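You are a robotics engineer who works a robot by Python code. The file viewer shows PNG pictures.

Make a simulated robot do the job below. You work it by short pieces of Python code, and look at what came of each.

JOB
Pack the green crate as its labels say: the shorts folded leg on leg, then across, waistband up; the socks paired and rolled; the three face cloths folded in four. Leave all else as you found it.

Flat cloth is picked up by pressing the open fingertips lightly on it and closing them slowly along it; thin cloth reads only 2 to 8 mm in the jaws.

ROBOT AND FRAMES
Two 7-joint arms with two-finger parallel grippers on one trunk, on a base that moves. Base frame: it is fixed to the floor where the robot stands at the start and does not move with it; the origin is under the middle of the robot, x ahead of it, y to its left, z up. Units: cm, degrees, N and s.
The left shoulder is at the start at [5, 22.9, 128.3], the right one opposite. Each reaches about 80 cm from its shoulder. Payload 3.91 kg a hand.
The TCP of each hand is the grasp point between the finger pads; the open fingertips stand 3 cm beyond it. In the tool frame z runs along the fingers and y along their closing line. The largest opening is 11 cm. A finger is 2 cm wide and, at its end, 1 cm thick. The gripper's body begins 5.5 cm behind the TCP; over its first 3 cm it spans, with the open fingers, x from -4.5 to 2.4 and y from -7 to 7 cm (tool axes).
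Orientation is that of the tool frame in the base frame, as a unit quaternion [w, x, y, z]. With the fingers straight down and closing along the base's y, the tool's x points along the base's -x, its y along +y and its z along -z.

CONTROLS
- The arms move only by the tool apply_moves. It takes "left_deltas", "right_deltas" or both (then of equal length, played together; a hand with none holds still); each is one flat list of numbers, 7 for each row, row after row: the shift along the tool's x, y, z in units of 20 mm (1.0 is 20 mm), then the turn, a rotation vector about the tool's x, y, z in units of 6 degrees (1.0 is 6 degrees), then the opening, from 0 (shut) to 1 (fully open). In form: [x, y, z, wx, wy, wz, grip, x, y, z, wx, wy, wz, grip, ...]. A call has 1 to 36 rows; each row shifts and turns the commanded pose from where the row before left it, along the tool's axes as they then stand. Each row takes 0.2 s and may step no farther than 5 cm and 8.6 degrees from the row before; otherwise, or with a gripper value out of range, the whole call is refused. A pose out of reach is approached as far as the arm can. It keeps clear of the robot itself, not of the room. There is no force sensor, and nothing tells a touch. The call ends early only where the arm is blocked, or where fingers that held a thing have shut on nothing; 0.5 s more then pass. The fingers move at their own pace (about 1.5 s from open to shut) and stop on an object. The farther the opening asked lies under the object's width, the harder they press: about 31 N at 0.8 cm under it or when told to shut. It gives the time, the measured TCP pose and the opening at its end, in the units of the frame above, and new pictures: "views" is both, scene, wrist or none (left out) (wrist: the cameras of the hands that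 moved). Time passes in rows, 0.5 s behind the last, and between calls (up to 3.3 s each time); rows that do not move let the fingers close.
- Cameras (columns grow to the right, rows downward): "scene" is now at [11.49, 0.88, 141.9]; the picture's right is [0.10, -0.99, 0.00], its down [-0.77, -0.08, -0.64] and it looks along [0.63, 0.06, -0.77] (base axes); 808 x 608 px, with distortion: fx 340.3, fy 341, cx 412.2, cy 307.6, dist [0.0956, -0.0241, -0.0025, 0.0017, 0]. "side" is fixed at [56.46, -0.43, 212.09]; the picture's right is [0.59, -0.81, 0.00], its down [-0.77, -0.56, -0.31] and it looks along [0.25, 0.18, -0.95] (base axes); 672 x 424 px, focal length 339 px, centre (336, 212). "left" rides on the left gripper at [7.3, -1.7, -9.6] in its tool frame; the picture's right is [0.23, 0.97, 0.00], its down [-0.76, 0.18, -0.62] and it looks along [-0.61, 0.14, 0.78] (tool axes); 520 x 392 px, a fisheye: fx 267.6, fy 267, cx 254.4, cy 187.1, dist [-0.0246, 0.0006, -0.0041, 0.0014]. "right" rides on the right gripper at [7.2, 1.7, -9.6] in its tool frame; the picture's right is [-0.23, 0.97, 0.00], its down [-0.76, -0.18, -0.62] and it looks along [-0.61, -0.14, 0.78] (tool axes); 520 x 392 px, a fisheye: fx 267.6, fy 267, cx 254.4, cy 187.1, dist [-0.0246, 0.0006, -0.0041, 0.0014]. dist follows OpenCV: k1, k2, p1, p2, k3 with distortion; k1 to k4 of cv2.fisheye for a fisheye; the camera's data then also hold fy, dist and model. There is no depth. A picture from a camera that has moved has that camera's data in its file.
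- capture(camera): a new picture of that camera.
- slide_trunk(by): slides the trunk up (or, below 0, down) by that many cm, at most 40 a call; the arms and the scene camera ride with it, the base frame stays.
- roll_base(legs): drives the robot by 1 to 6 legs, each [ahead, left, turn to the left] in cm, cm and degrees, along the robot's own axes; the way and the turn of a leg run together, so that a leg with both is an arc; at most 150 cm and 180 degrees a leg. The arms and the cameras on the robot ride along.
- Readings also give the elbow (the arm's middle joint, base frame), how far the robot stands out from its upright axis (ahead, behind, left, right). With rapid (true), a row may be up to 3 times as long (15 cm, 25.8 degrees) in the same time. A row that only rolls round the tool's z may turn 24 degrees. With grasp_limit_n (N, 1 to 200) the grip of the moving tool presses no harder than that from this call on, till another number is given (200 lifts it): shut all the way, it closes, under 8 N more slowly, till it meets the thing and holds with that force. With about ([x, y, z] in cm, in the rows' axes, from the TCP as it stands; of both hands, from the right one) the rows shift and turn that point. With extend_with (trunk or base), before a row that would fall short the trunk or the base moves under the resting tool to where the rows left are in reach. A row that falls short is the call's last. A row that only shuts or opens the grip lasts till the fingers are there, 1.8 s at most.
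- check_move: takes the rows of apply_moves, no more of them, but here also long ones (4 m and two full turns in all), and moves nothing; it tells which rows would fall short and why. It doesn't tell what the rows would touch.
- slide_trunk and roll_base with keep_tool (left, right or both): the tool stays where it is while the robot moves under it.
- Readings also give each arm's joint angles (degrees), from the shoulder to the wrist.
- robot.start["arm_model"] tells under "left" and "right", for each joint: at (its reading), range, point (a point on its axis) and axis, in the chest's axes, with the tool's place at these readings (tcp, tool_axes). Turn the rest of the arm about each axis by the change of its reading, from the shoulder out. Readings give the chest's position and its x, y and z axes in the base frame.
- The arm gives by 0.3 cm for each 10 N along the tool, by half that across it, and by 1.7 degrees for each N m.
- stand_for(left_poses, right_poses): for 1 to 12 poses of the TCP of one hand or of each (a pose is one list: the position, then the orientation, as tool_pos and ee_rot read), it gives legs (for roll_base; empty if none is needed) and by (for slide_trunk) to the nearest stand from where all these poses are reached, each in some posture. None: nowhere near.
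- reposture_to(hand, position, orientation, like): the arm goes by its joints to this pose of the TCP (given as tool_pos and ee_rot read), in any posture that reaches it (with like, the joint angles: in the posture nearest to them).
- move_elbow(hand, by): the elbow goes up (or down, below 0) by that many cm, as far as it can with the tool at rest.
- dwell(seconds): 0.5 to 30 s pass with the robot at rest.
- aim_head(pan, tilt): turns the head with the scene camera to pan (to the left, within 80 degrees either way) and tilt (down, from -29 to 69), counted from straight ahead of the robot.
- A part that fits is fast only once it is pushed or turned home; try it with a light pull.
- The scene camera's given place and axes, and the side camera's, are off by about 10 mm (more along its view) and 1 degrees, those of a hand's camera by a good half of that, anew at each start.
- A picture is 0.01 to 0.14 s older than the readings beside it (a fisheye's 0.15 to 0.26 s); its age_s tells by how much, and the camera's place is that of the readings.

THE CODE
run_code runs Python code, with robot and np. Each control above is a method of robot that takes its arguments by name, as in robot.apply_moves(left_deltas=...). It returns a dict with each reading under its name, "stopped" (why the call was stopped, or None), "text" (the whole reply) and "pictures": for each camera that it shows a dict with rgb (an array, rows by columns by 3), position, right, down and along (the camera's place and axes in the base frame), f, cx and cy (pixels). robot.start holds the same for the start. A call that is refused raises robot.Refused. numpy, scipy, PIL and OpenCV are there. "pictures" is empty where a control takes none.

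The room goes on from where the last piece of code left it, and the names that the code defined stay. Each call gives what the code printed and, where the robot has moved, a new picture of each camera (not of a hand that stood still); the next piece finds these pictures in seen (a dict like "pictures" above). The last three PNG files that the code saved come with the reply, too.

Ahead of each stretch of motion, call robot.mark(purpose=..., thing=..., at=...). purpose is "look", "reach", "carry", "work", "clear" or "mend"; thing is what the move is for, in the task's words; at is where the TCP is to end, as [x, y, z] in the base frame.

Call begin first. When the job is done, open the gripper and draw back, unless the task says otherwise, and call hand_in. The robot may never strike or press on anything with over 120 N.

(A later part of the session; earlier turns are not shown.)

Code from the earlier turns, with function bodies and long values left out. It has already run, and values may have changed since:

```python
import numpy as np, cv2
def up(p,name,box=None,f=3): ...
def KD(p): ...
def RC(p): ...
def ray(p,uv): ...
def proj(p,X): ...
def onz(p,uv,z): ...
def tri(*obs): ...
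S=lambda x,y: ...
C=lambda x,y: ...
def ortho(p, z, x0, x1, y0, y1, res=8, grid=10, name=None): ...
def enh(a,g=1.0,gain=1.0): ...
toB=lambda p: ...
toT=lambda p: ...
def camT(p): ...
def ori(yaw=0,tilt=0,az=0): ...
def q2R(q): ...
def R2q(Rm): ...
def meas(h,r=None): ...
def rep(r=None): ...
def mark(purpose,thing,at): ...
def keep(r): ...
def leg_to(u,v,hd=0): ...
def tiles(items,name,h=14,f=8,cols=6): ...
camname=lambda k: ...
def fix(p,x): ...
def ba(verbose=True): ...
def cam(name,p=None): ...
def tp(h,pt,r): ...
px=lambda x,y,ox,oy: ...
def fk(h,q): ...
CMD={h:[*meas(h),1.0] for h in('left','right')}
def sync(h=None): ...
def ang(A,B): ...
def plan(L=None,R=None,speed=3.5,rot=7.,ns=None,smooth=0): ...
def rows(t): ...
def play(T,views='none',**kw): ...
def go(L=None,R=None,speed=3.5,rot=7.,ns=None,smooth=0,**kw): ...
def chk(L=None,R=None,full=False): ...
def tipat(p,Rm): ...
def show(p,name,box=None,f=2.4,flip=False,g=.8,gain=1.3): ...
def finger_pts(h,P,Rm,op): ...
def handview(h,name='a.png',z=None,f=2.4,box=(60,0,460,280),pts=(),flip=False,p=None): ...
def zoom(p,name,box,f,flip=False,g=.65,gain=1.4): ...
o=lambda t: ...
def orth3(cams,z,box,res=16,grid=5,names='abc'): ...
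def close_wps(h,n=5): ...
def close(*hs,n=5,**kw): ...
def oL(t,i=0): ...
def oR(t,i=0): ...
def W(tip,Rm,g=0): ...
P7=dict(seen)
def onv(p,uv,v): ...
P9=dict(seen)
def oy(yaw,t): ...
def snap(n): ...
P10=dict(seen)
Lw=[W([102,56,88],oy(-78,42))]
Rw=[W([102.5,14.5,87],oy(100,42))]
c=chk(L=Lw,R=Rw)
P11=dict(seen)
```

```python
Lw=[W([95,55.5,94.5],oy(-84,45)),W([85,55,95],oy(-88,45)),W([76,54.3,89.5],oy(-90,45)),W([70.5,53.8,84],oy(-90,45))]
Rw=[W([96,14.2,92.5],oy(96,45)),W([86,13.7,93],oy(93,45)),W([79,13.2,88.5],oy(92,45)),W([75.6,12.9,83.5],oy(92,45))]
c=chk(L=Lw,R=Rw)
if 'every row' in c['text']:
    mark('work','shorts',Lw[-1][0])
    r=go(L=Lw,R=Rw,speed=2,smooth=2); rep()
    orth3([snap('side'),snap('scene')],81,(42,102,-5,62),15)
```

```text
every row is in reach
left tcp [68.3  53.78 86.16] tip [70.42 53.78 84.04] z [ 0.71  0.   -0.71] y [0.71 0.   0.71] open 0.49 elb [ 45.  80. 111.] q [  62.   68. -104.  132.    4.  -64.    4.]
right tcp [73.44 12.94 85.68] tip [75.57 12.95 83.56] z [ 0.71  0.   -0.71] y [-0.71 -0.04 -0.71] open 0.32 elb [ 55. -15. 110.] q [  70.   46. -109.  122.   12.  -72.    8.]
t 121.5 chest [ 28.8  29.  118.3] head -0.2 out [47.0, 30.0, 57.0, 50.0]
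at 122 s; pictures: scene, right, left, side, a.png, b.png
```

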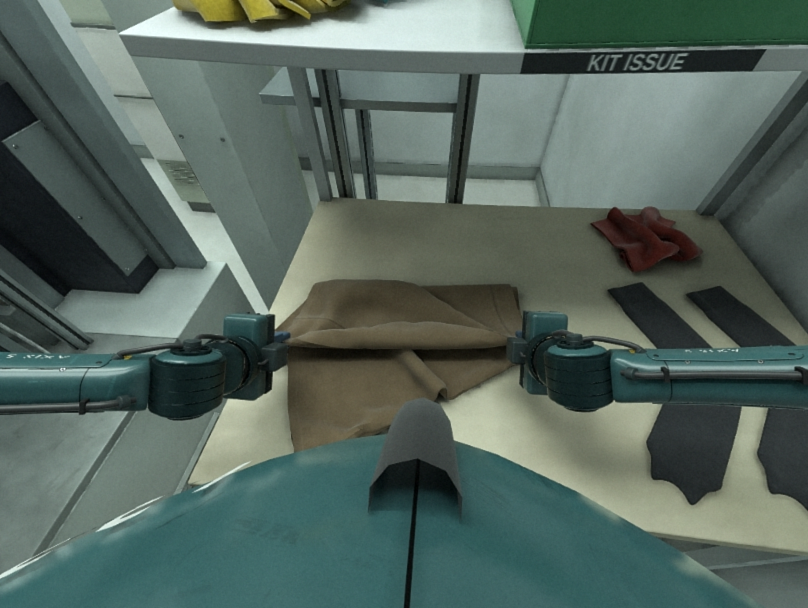

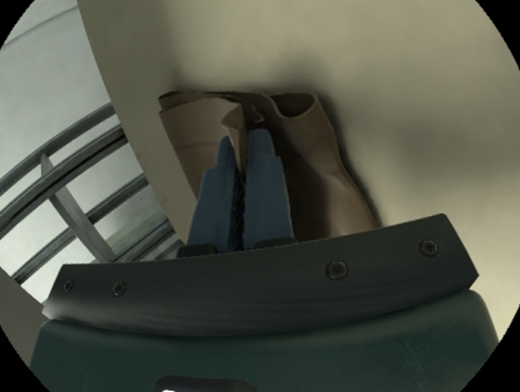

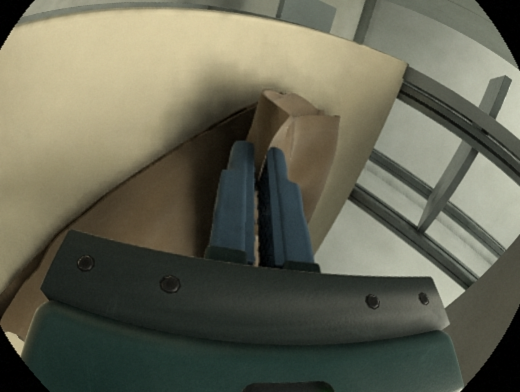

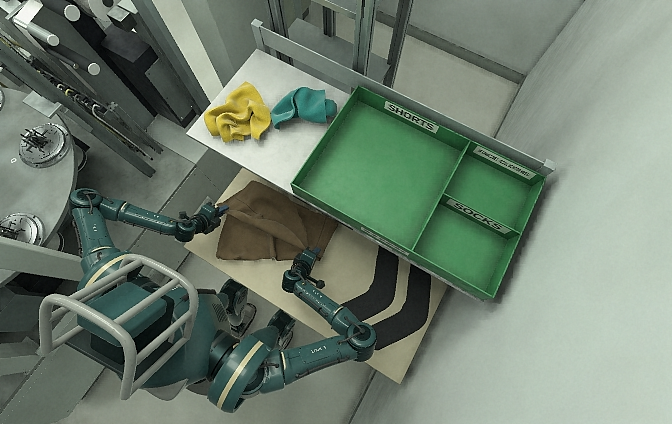

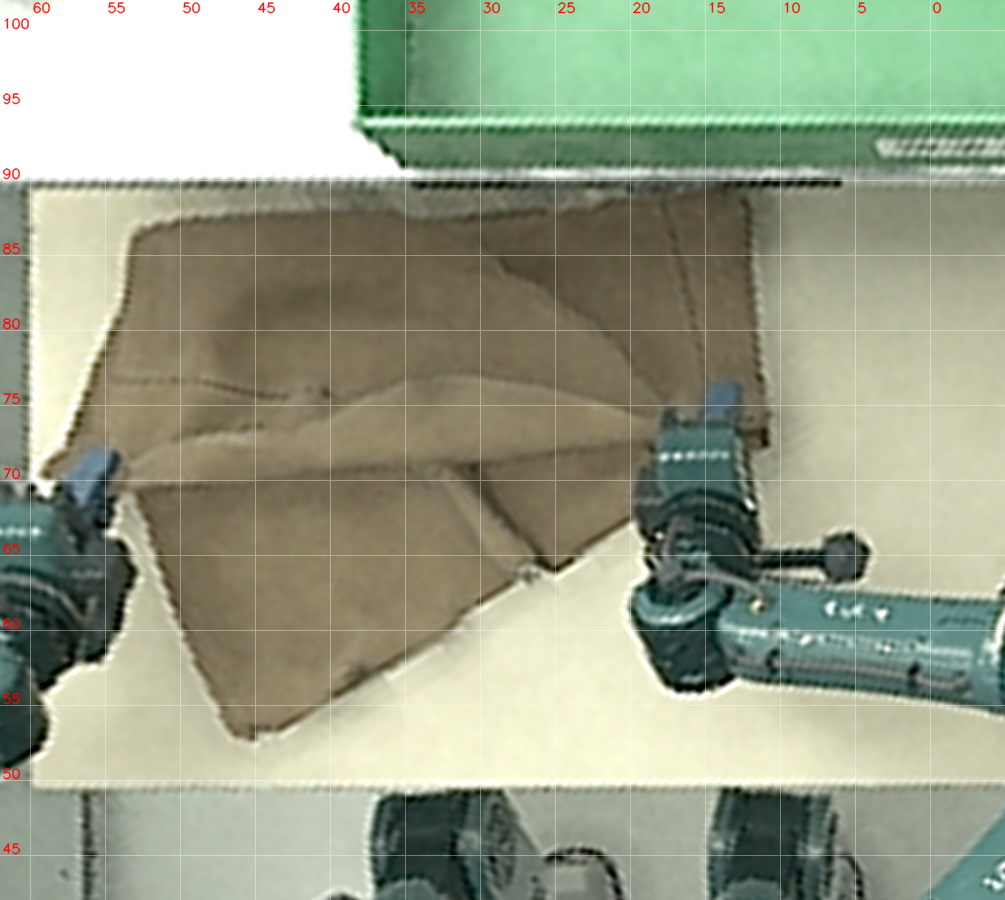

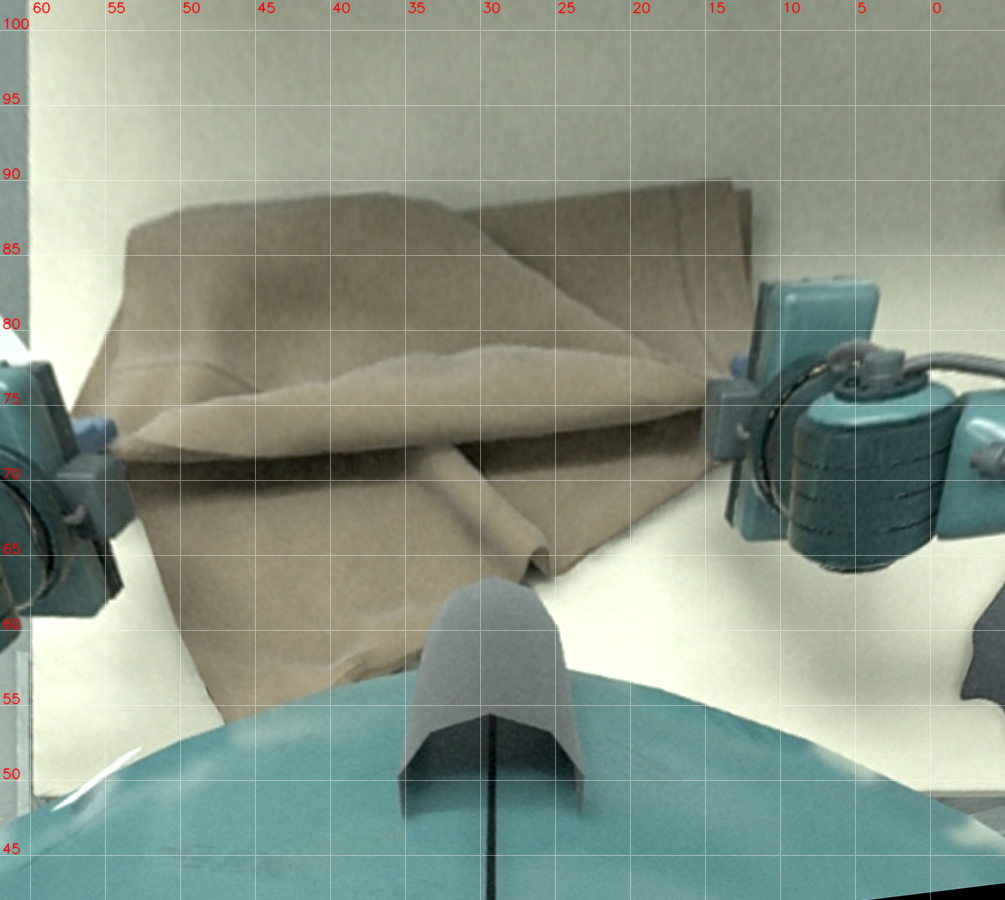

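```python
mark('clear','shorts',[62,53,93])
p,Rm,_=CMD['left']
r=go(L=[(p+[0,0,.3],None,.28),(p-Rm[:,2]*7.5+[0,0,.5],oy(-90,40),.3)],speed=2)
r=keep(robot.roll_base(legs=[leg_to(19,29)],keep_tool='both')); sync(); rep()
orth3([snap('side'),snap('scene')],81,(42,102,-5,62),15)
```

```text
!! None {'left': np.float64(2.050515959878503)} 
 clock: 123.0
left_tool_pos: [58.94, 59.86, 90.45]
left_ee_rot: [0.237, 0.628, 0.694, 0.26]
left_opening: 3.25
left_joint angles: [65.1, 74.0, -102.5, 143.8, 12.6, -69.1, -1.0]
left_elbow: [34.88, 85.0, 113.5]
left hand out of reach, approached as far as the arm can: row 5 (row 5: joint 4 at its end (1 is at the shoulder); short by 2.1 cm and 1.0 degrees)
right_tool_pos: [71.84, 20.06, 85.68]
right_ee_rot: [-0.279, 0.696, -0.608, 0.261]
right_opening: 0.32
right_joint angles: [70.5, 45.7, -109.1, 121.8, 11.9, -71.9, 7.7]
right_elbow: [56.41, -9.3, 110.01]
left joints allow a turn about the tool
Traceback (most recent call last):
  File "code50", line 4, in <module>
    r=go(L=[(p+[0,0,.3],None,.28),(p-Rm[:,2]*7.5+[0,0,.5],oy(-90,40),.3)],speed=2)
  File "code11", line 49, in go
    def go(L=None,R=None,speed=3.5,rot=7.,ns=None,smooth=0,**kw): return play(plan(L,R,speed,rot,ns,smooth),**kw)
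                                                                         ~~~~^^^^^^^^^^^^^^^^^^^^^^^^^^^^^^^^^^^^
  File "code11", line 46, in play
    raise RuntimeError('move fell short')
RuntimeError: move fell short
at 123 s; pictures: scene, left, side
```

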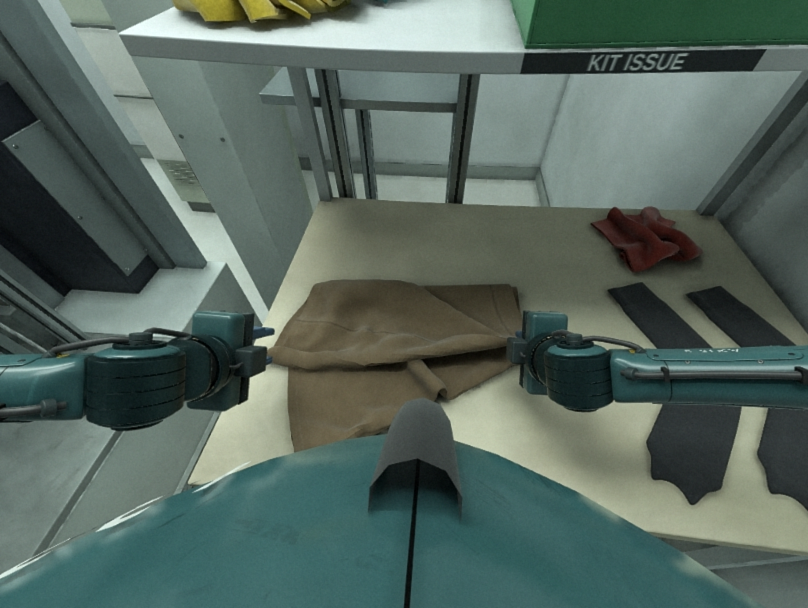

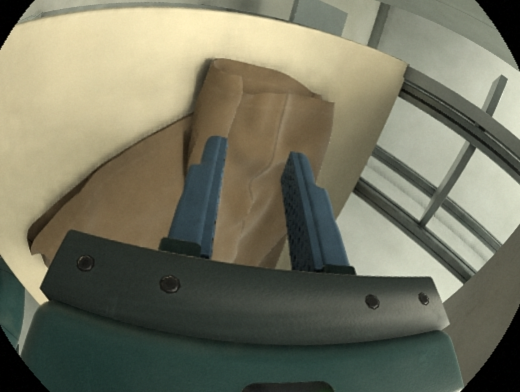

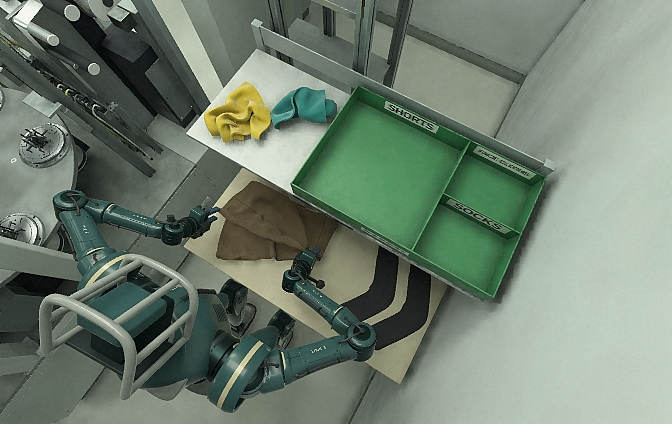

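```python
_play=play
def play(T,views='none',check=True,**kw):
    if check:
        n=len(next(iter(T.values())))-1; idx=np.unique(np.linspace(0,n,min(n,36)+1).round().astype(int))
        c=robot.check_move(**{h+'_deltas':[float(x) for x in rows([t[i] for i in idx]).ravel()] for h,t in T.items()})
        if 'every row is in reach' not in c['text']:
            print(c['text'][:900]); raise RuntimeError('not in reach; nothing moved')
    return _play(T,views=views,**kw)
mark('reach','shorts',[55,53,90])
r=keep(robot.roll_base(legs=[leg_to(19,29)],keep_tool='right')); sync('left'); rep(); print(CMD['right'][0])
orth3([snap('side'),snap('scene')],81,(42,102,-5,62),15)
```

```text
left tcp [54.6  53.77 90.45] tip [56.57 53.77 88.19] z [ 0.66 -0.   -0.75] y [0.75 0.   0.66] open 3.25 elb [ 33.  81. 113.] q [  65.   74. -103.  144.   12.  -69.   -1.]
right tcp [73.42 12.86 85.69] tip [75.54 12.85 83.56] z [ 0.71 -0.   -0.71] y [-0.71 -0.03 -0.71] open 0.32 elb [ 48. -12. 111.] q [  74.   39. -106.  102.   22.  -60.   -0.]
t 125.4 chest [ 18.9  29.  118.4] head 0.4 out [57.0, 30.0, 58.0, 48.0]
[73.48 12.9  85.62]
at 125 s; pictures: scene, left, side, a.png, b.png
```

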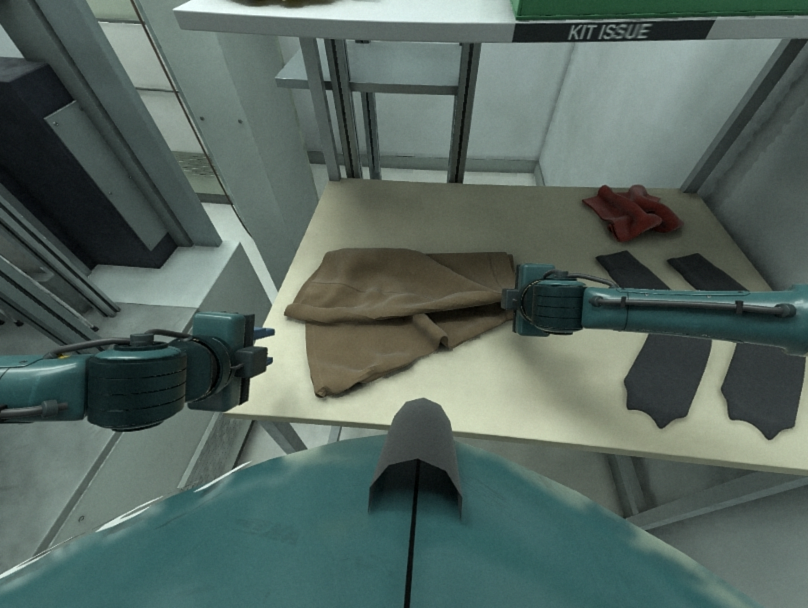

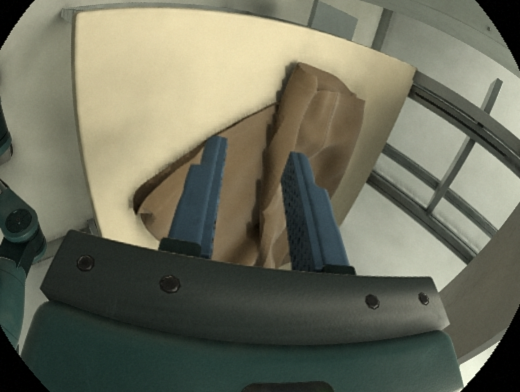

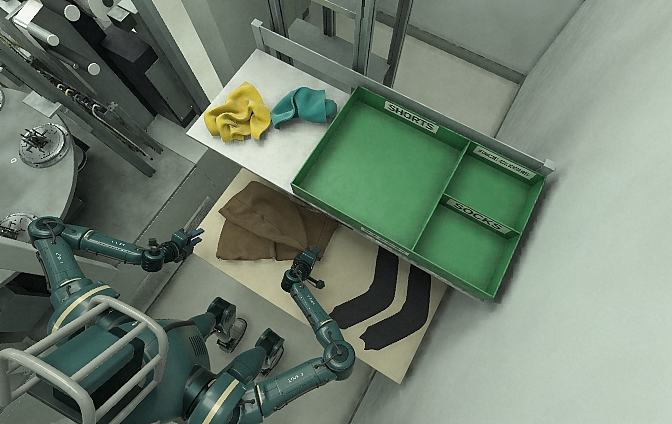

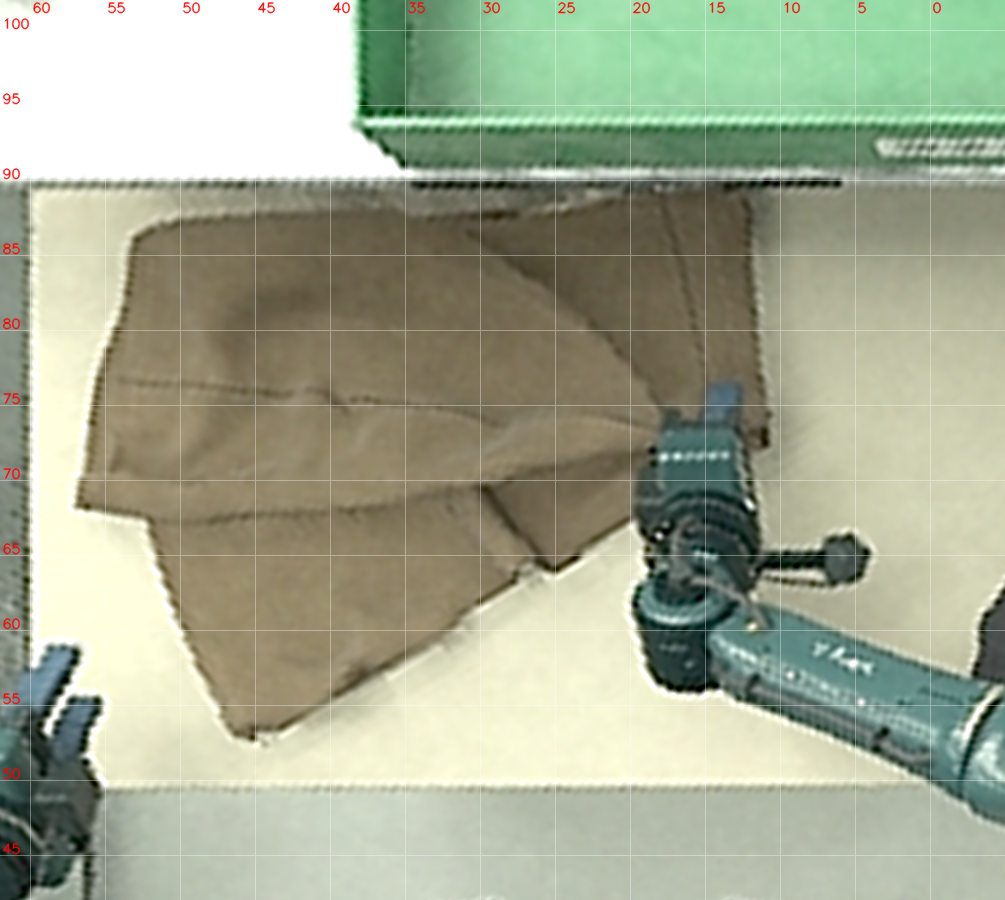

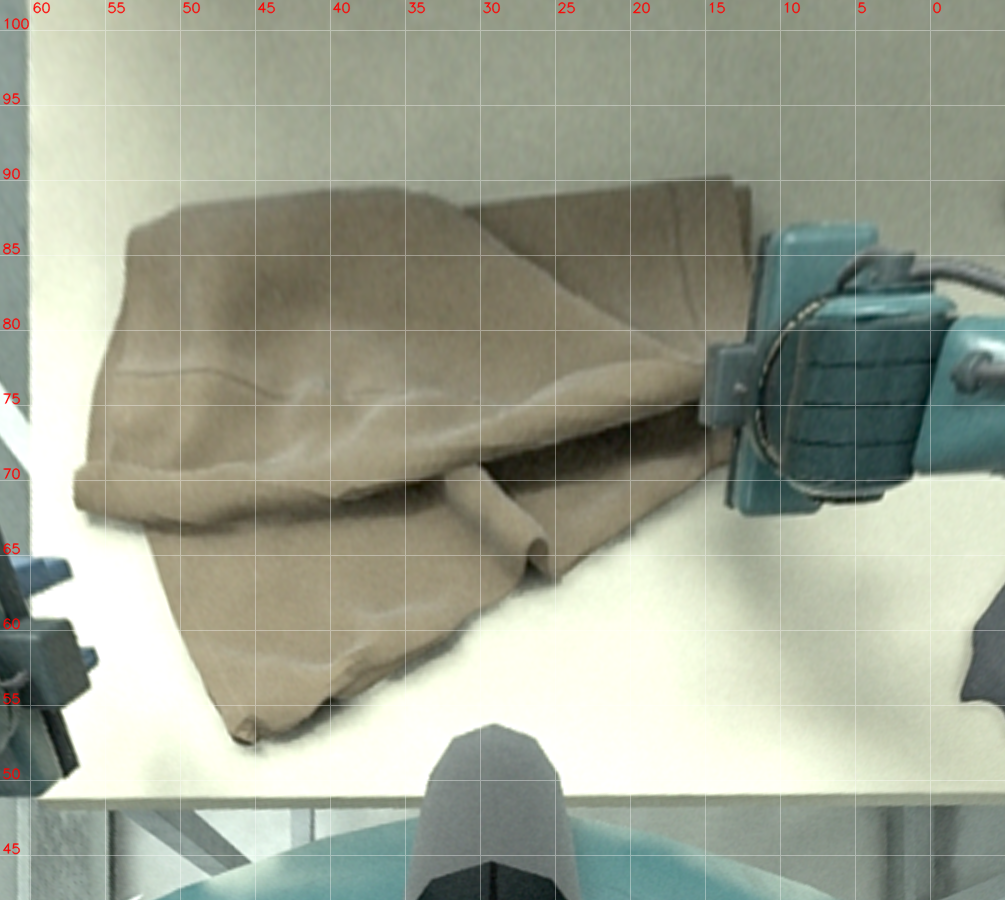

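```python
RL=ori(-62)
mark('reach','shorts',[55.1,43.9,83.3])
r=go(L=[([56,47,89],oy(-72,15),.38),([55.1,43.9,85.5],RL,.4),([55.1,43.9,83.3],RL,.4)],speed=[3,2,.9],views='wrist'); rep()
show(r['pictures']['left'],'a.png',(120,20,400,270),3.5)
```

```text
left tcp [55.14 43.88 83.41] tip [55.14 43.88 80.41] z [-0.  0. -1.] y [ 0.88  0.47 -0.  ] open 4.32 elb [ 46.  72. 108.] q [ 65.  43. -93. 115.  65. -80.  13.]
right tcp [73.46 12.87 85.69] tip [75.58 12.87 83.57] z [ 0.71 -0.   -0.71] y [-0.71 -0.03 -0.71] open 0.32 elb [ 48. -12. 111.] q [  74.   39. -106.  102.   22.  -60.   -0.]
t 128.0 chest [ 19.   29.  118.4] head 0.4 out [57.0, 30.0, 48.0, 48.0]
at 128 s; pictures: scene, left, side, a.png
```

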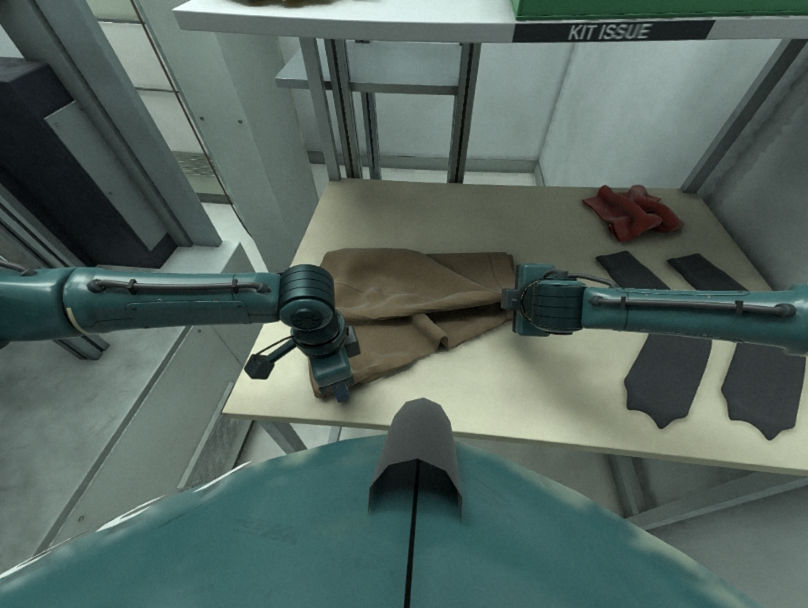

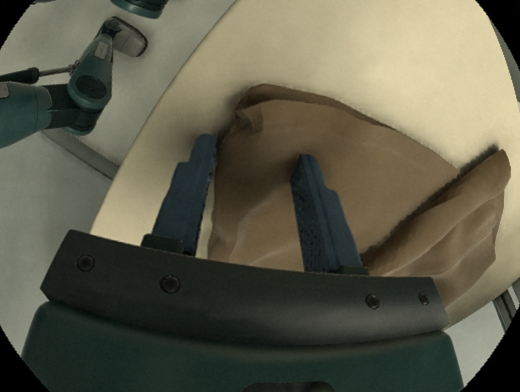

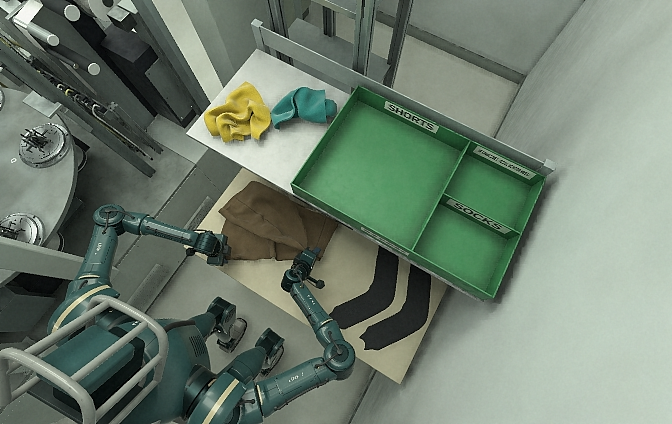

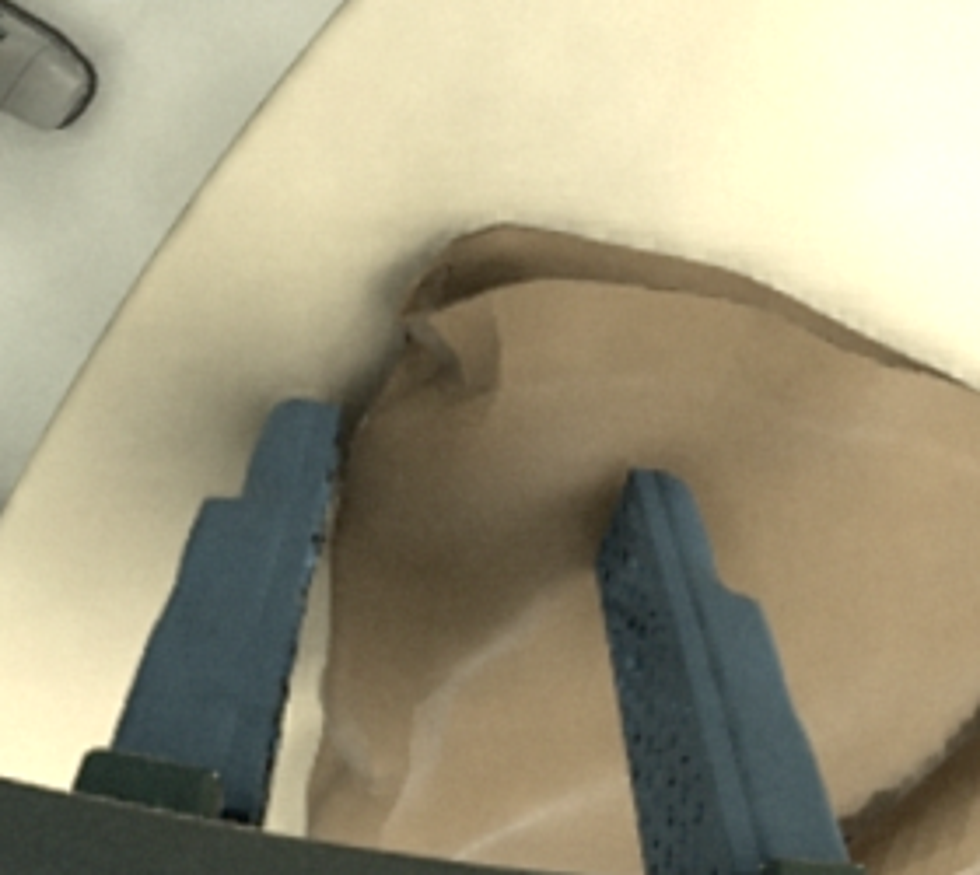

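```python
r=go(L=[([55.1,43.9,83.15],None,.25),(None,None,0)])
mark('work','shorts',[58.8,52.3,84.2])
r=go(L=[([56.2,46,84.4],ori(-66),0),([58.8,52.3,84.2],ori(-76),0)],speed=1.5,views='wrist'); rep()
orth3([snap('side'),snap('scene')],81,(42,102,-5,62),15)
```

```text
left tcp [58.85 52.32 84.19] tip [58.85 52.31 81.19] z [ 0. -0. -1.] y [0.97 0.24 0.  ] open 0.41 elb [ 42.  76. 111.] q [ 68.  55. -92. 111.  71. -76. -18.]
right tcp [73.47 12.85 85.66] tip [75.59 12.85 83.53] z [ 0.71 -0.   -0.71] y [-0.71 -0.03 -0.7 ] open 0.32 elb [ 48. -12. 111.] q [  74.   39. -106.  102.   22.  -60.   -0.]
t 135.1 chest [ 19.   28.9 118.4] head 0.4 out [57.0, 30.0, 53.0, 48.0]
at 135 s; pictures: scene, left, side, a.png, b.png
```

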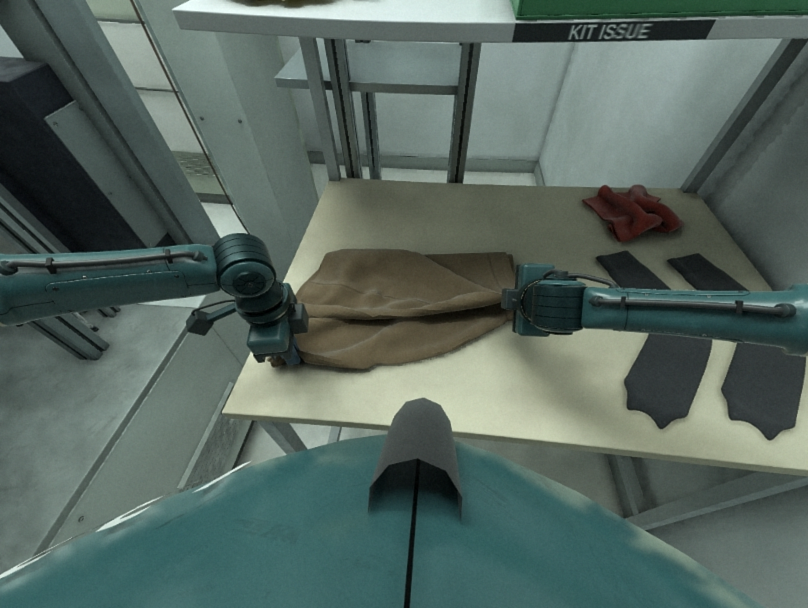

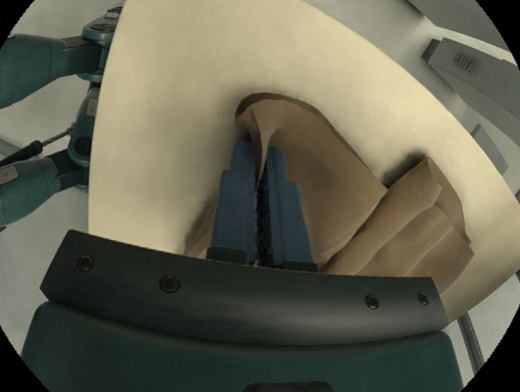

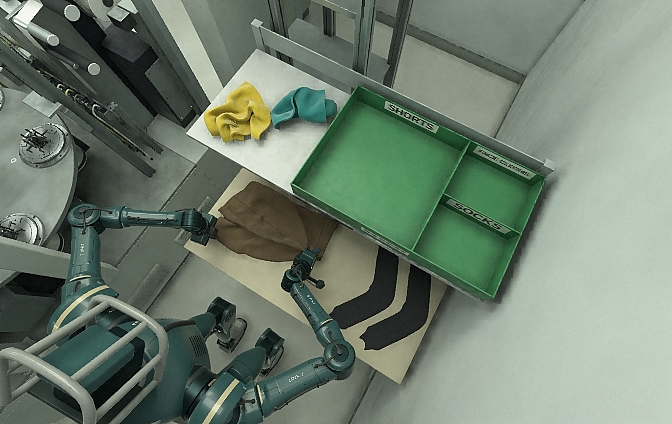

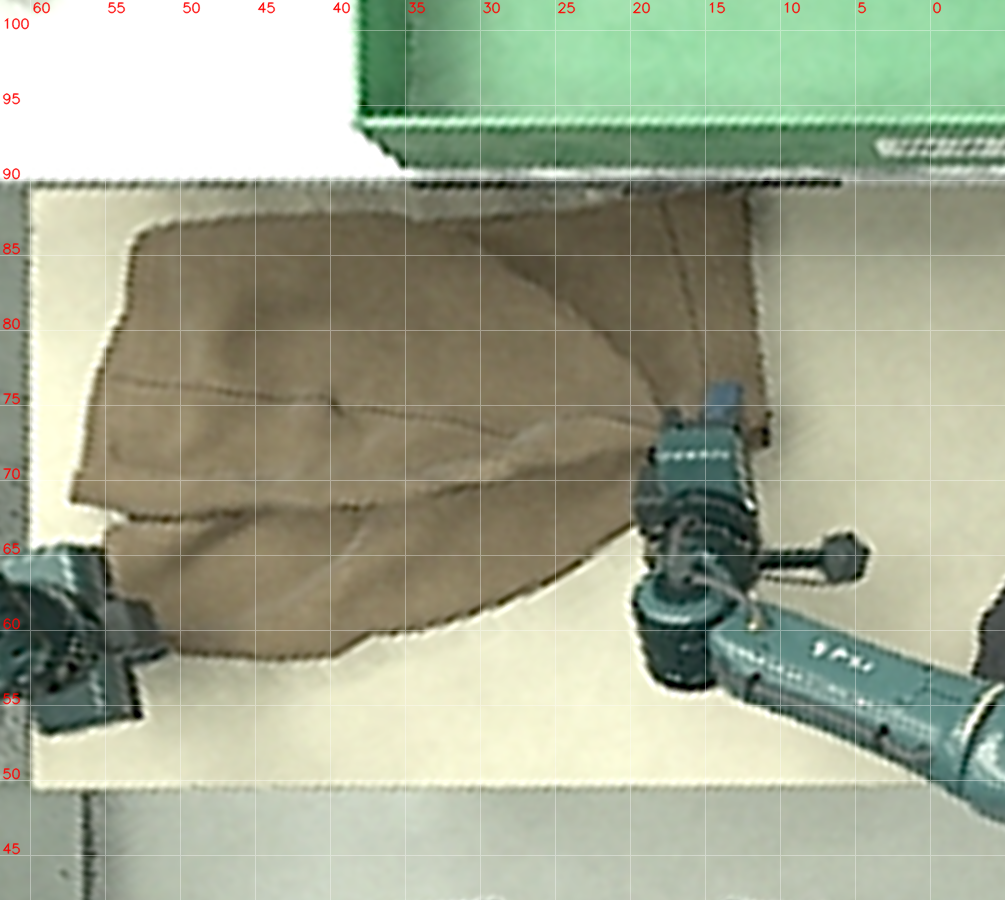

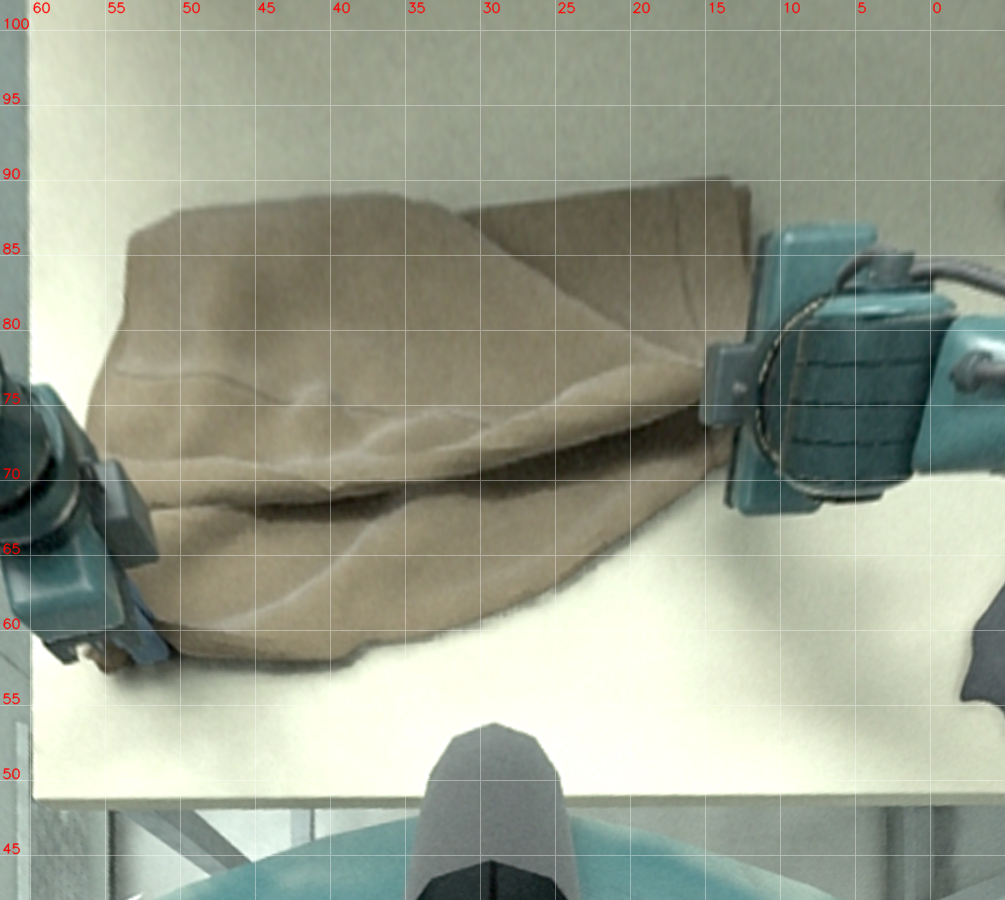

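```python
mark('work','shorts',[57.3,52.7,83.8])
r=go(L=[([57.3,52.7,83.9],None,0),(None,None,.35),([56.6,52.6,88.5],None,.35)],speed=2)
mark('reach','shorts',[76.5,53,85])
r=go(L=[([66,54,90],ori(-84),.38),([76.3,54,89],ori(-92),.38)],smooth=1,views='wrist'); rep()
P12={'left':r['pictures']['left']}
zoom(P12['left'],'a.png',(60,0,460,280),3,False,.65,1.4)
orth3([cam('left',P12['left']),snap('scene')],82,(50,95,25,62),22,names='bc')
```

```text
left tcp [76.29 53.87 89.03] tip [76.29 53.86 86.03] z [-0. -0. -1.] y [ 1.   -0.04 -0.  ] open 4.12 elb [ 50.  68. 113.] q [ 78.  34. -88.  66.  83. -81. -61.]
right tcp [73.47 12.88 85.69] tip [75.58 12.88 83.56] z [ 0.71 -0.   -0.71] y [-0.71 -0.03 -0.7 ] open 0.32 elb [ 48. -12. 111.] q [  74.   39. -106.  102.   22.  -60.   -0.]
t 138.7 chest [ 19.   28.9 118.3] head 0.4 out [63.0, 30.0, 45.0, 48.0]
at 139 s; pictures: scene, left, side, a.png, b.png, c.png
```

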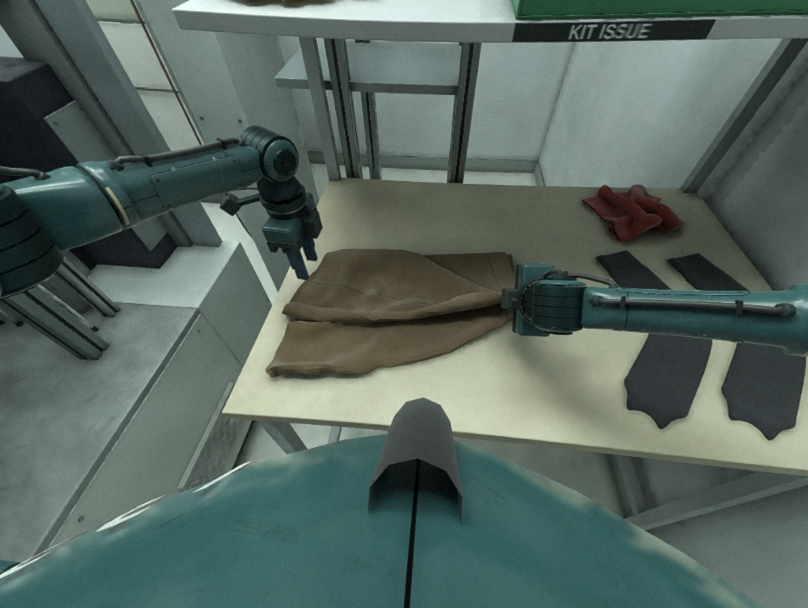

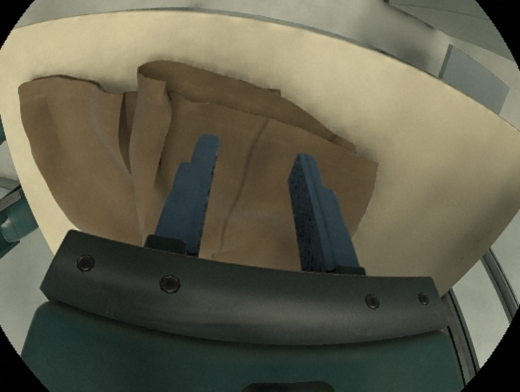

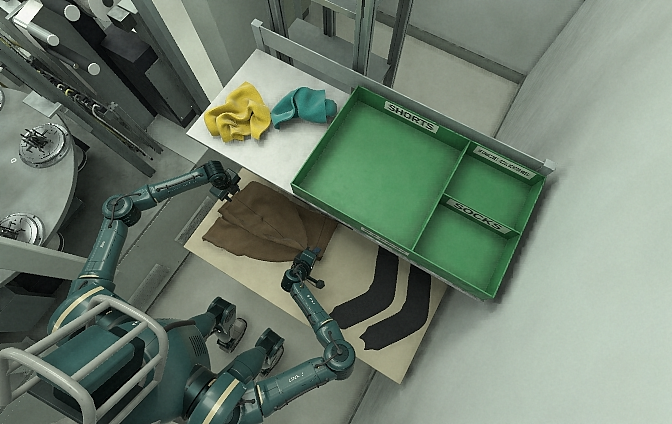

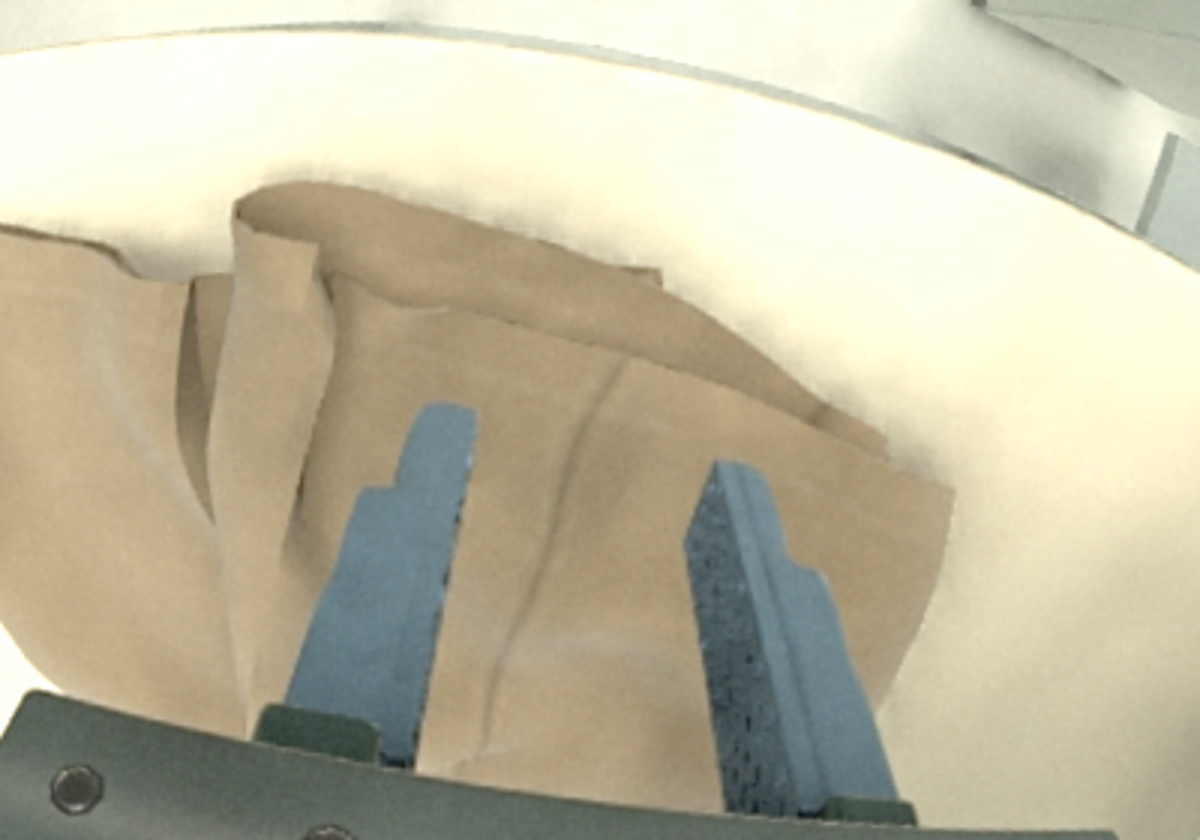

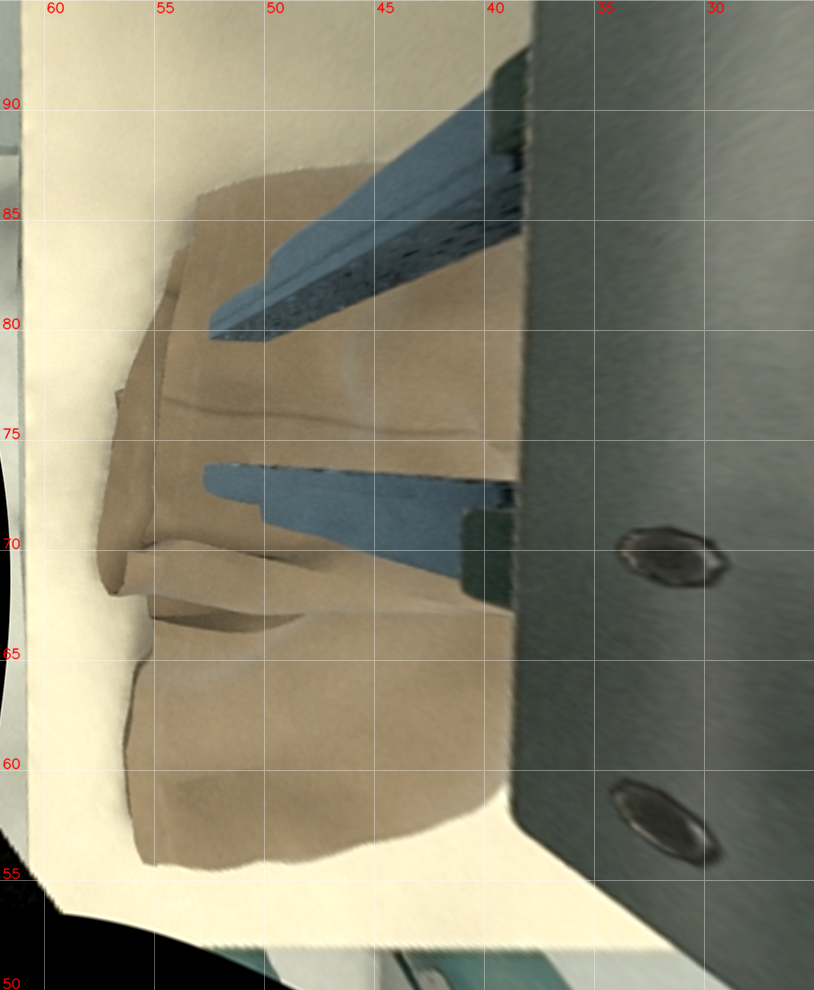

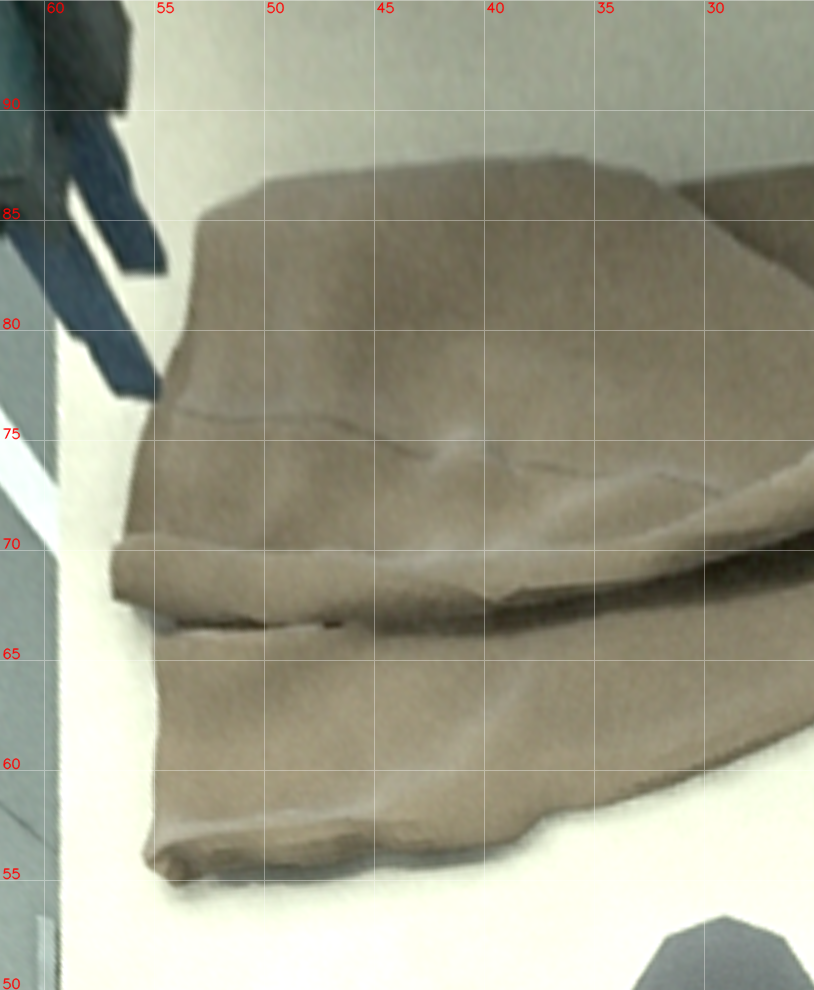

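```python
RL=ori(-94)
r=go(L=[([76.3,52.4,86],RL,.42),([76.3,52.4,84.2],RL,.42)],speed=[2,.7],views='wrist'); rep()
show(r['pictures']['left'],'a.png',(120,20,400,270),3.5)
```

```text
left tcp [76.35 52.33 84.22] tip [76.35 52.32 81.22] z [-0. -0. -1.] y [ 1.   -0.07 -0.  ] open 4.61 elb [ 50.  66. 110.] q [ 73.  31. -88.  61.  80. -77. -63.]
right tcp [73.48 12.87 85.66] tip [75.59 12.87 83.53] z [ 0.71 -0.   -0.71] y [-0.71 -0.03 -0.7 ] open 0.32 elb [ 48. -12. 111.] q [  74.   39. -106.  102.   22.  -60.   -0.]
t 140.5 chest [ 19.   28.9 118.3] head 0.4 out [63.0, 30.0, 43.0, 48.0]
at 141 s; pictures: scene, left, side, a.png
```

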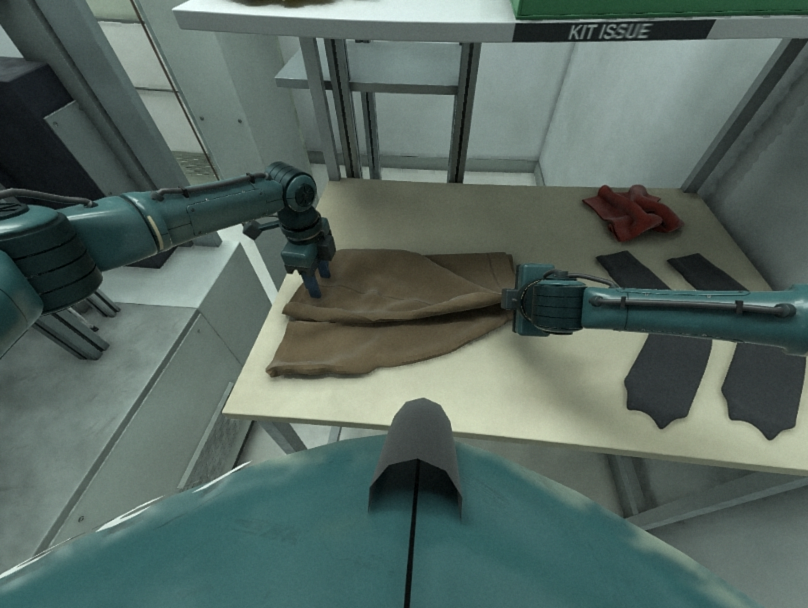

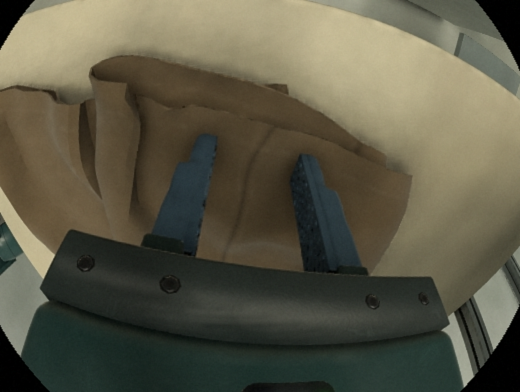

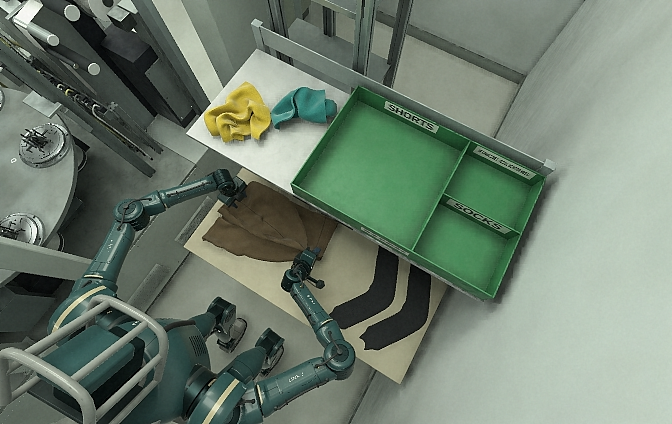

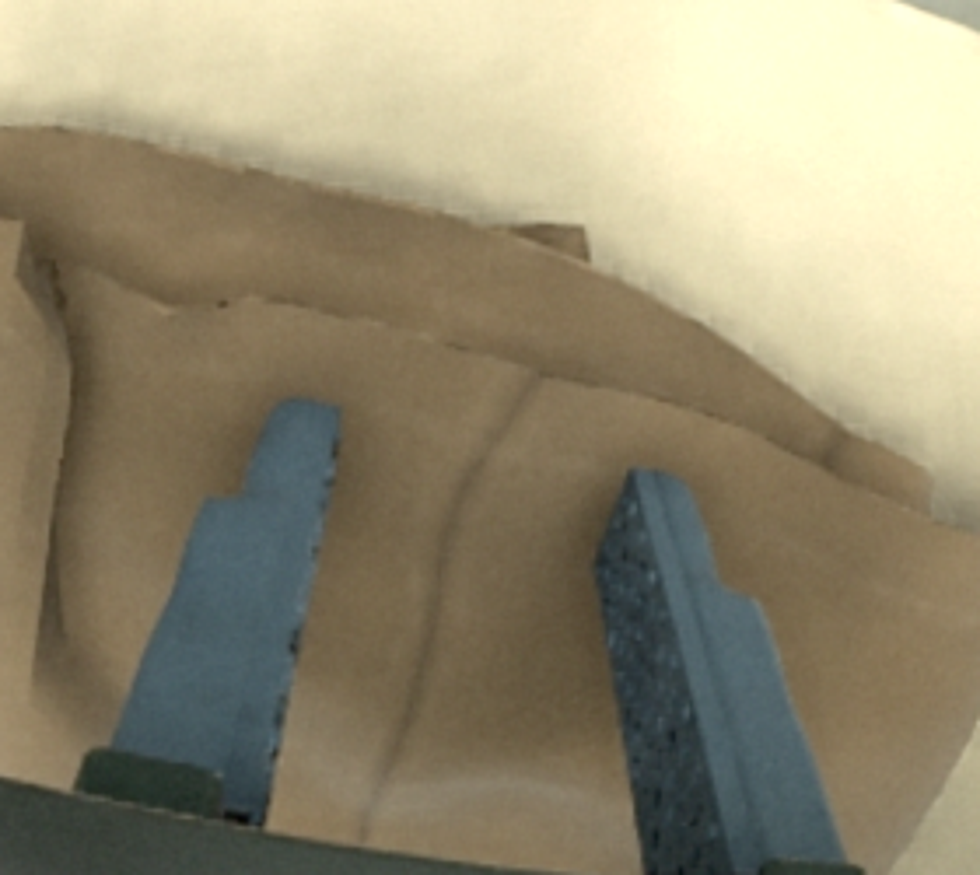

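```python
r=go(L=[([76.3,52.4,83.9],RL,.42)]); rep()
r=go(L=[(None,None,.28),(None,None,.15),(None,None,0)],views='wrist'); rep()
show(r['pictures']['left'],'a.png',(120,20,400,270),3.5)
r=go(L=[([76,52.4,87],RL,0)],speed=1.5,views='wrist'); rep()
show(r['pictures']['left'],'b.png',(120,20,400,270),3.5)
```

```text
left tcp [76.37 52.36 83.92] tip [76.37 52.35 80.92] z [-0. -0. -1.] y [ 1.   -0.07 -0.  ] open 4.61 elb [ 50.  66. 110.] q [ 73.  30. -88.  61.  80. -76. -63.]
right tcp [73.48 12.87 85.67] tip [75.59 12.87 83.54] z [ 0.71 -0.   -0.71] y [-0.71 -0.03 -0.7 ] open 0.32 elb [ 48. -12. 111.] q [  74.   39. -106.  102.   22.  -60.   -0.]
t 141.0 chest [ 19.   28.9 118.4] head 0.4 out [63.0, 30.0, 43.0, 48.0]
left tcp [76.36 52.34 83.88] tip [76.36 52.33 80.88] z [-0. -0. -1.] y [ 1.   -0.07 -0.  ] open 0.23 elb [ 50.  66. 110.] q [ 73.  30. -88.  61.  80. -76. -63.]
right tcp [73.48 12.87 85.67] tip [75.6  12.87 83.55] z [ 0.71 -0.   -0.71] y [-0.71 -0.03 -0.71] open 0.32 elb [ 48. -12. 111.] q [  74.   39. -106.  102.   22.  -60.   -0.]
t 143.1 chest [ 19.   28.9 118.4] head 0.4 out [63.0, 30.0, 43.0, 48.0]
left tcp [76.1  52.26 87.02] tip [76.1  52.25 84.02] z [-0. -0. -1.] y [ 1.   -0.07 -0.  ] open 0.23 elb [ 50.  67. 112.] q [ 75.  32. -87.  65.  81. -80. -61.]
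right tcp [73.48 12.87 85.66] tip [75.59 12.87 83.53] z [ 0.7  -0.   -0.71] y [-0.71 -0.03 -0.7 ] open 0.32 elb [ 48. -12. 111.] q [  74.   39. -106.  102.   22.  -60.   -0.]
t 144.2 chest [ 19.   28.9 118.3] head 0.4 out [63.0, 30.0, 44.0, 48.0]
at 144 s; pictures: scene, left, side, a.png, b.png
```

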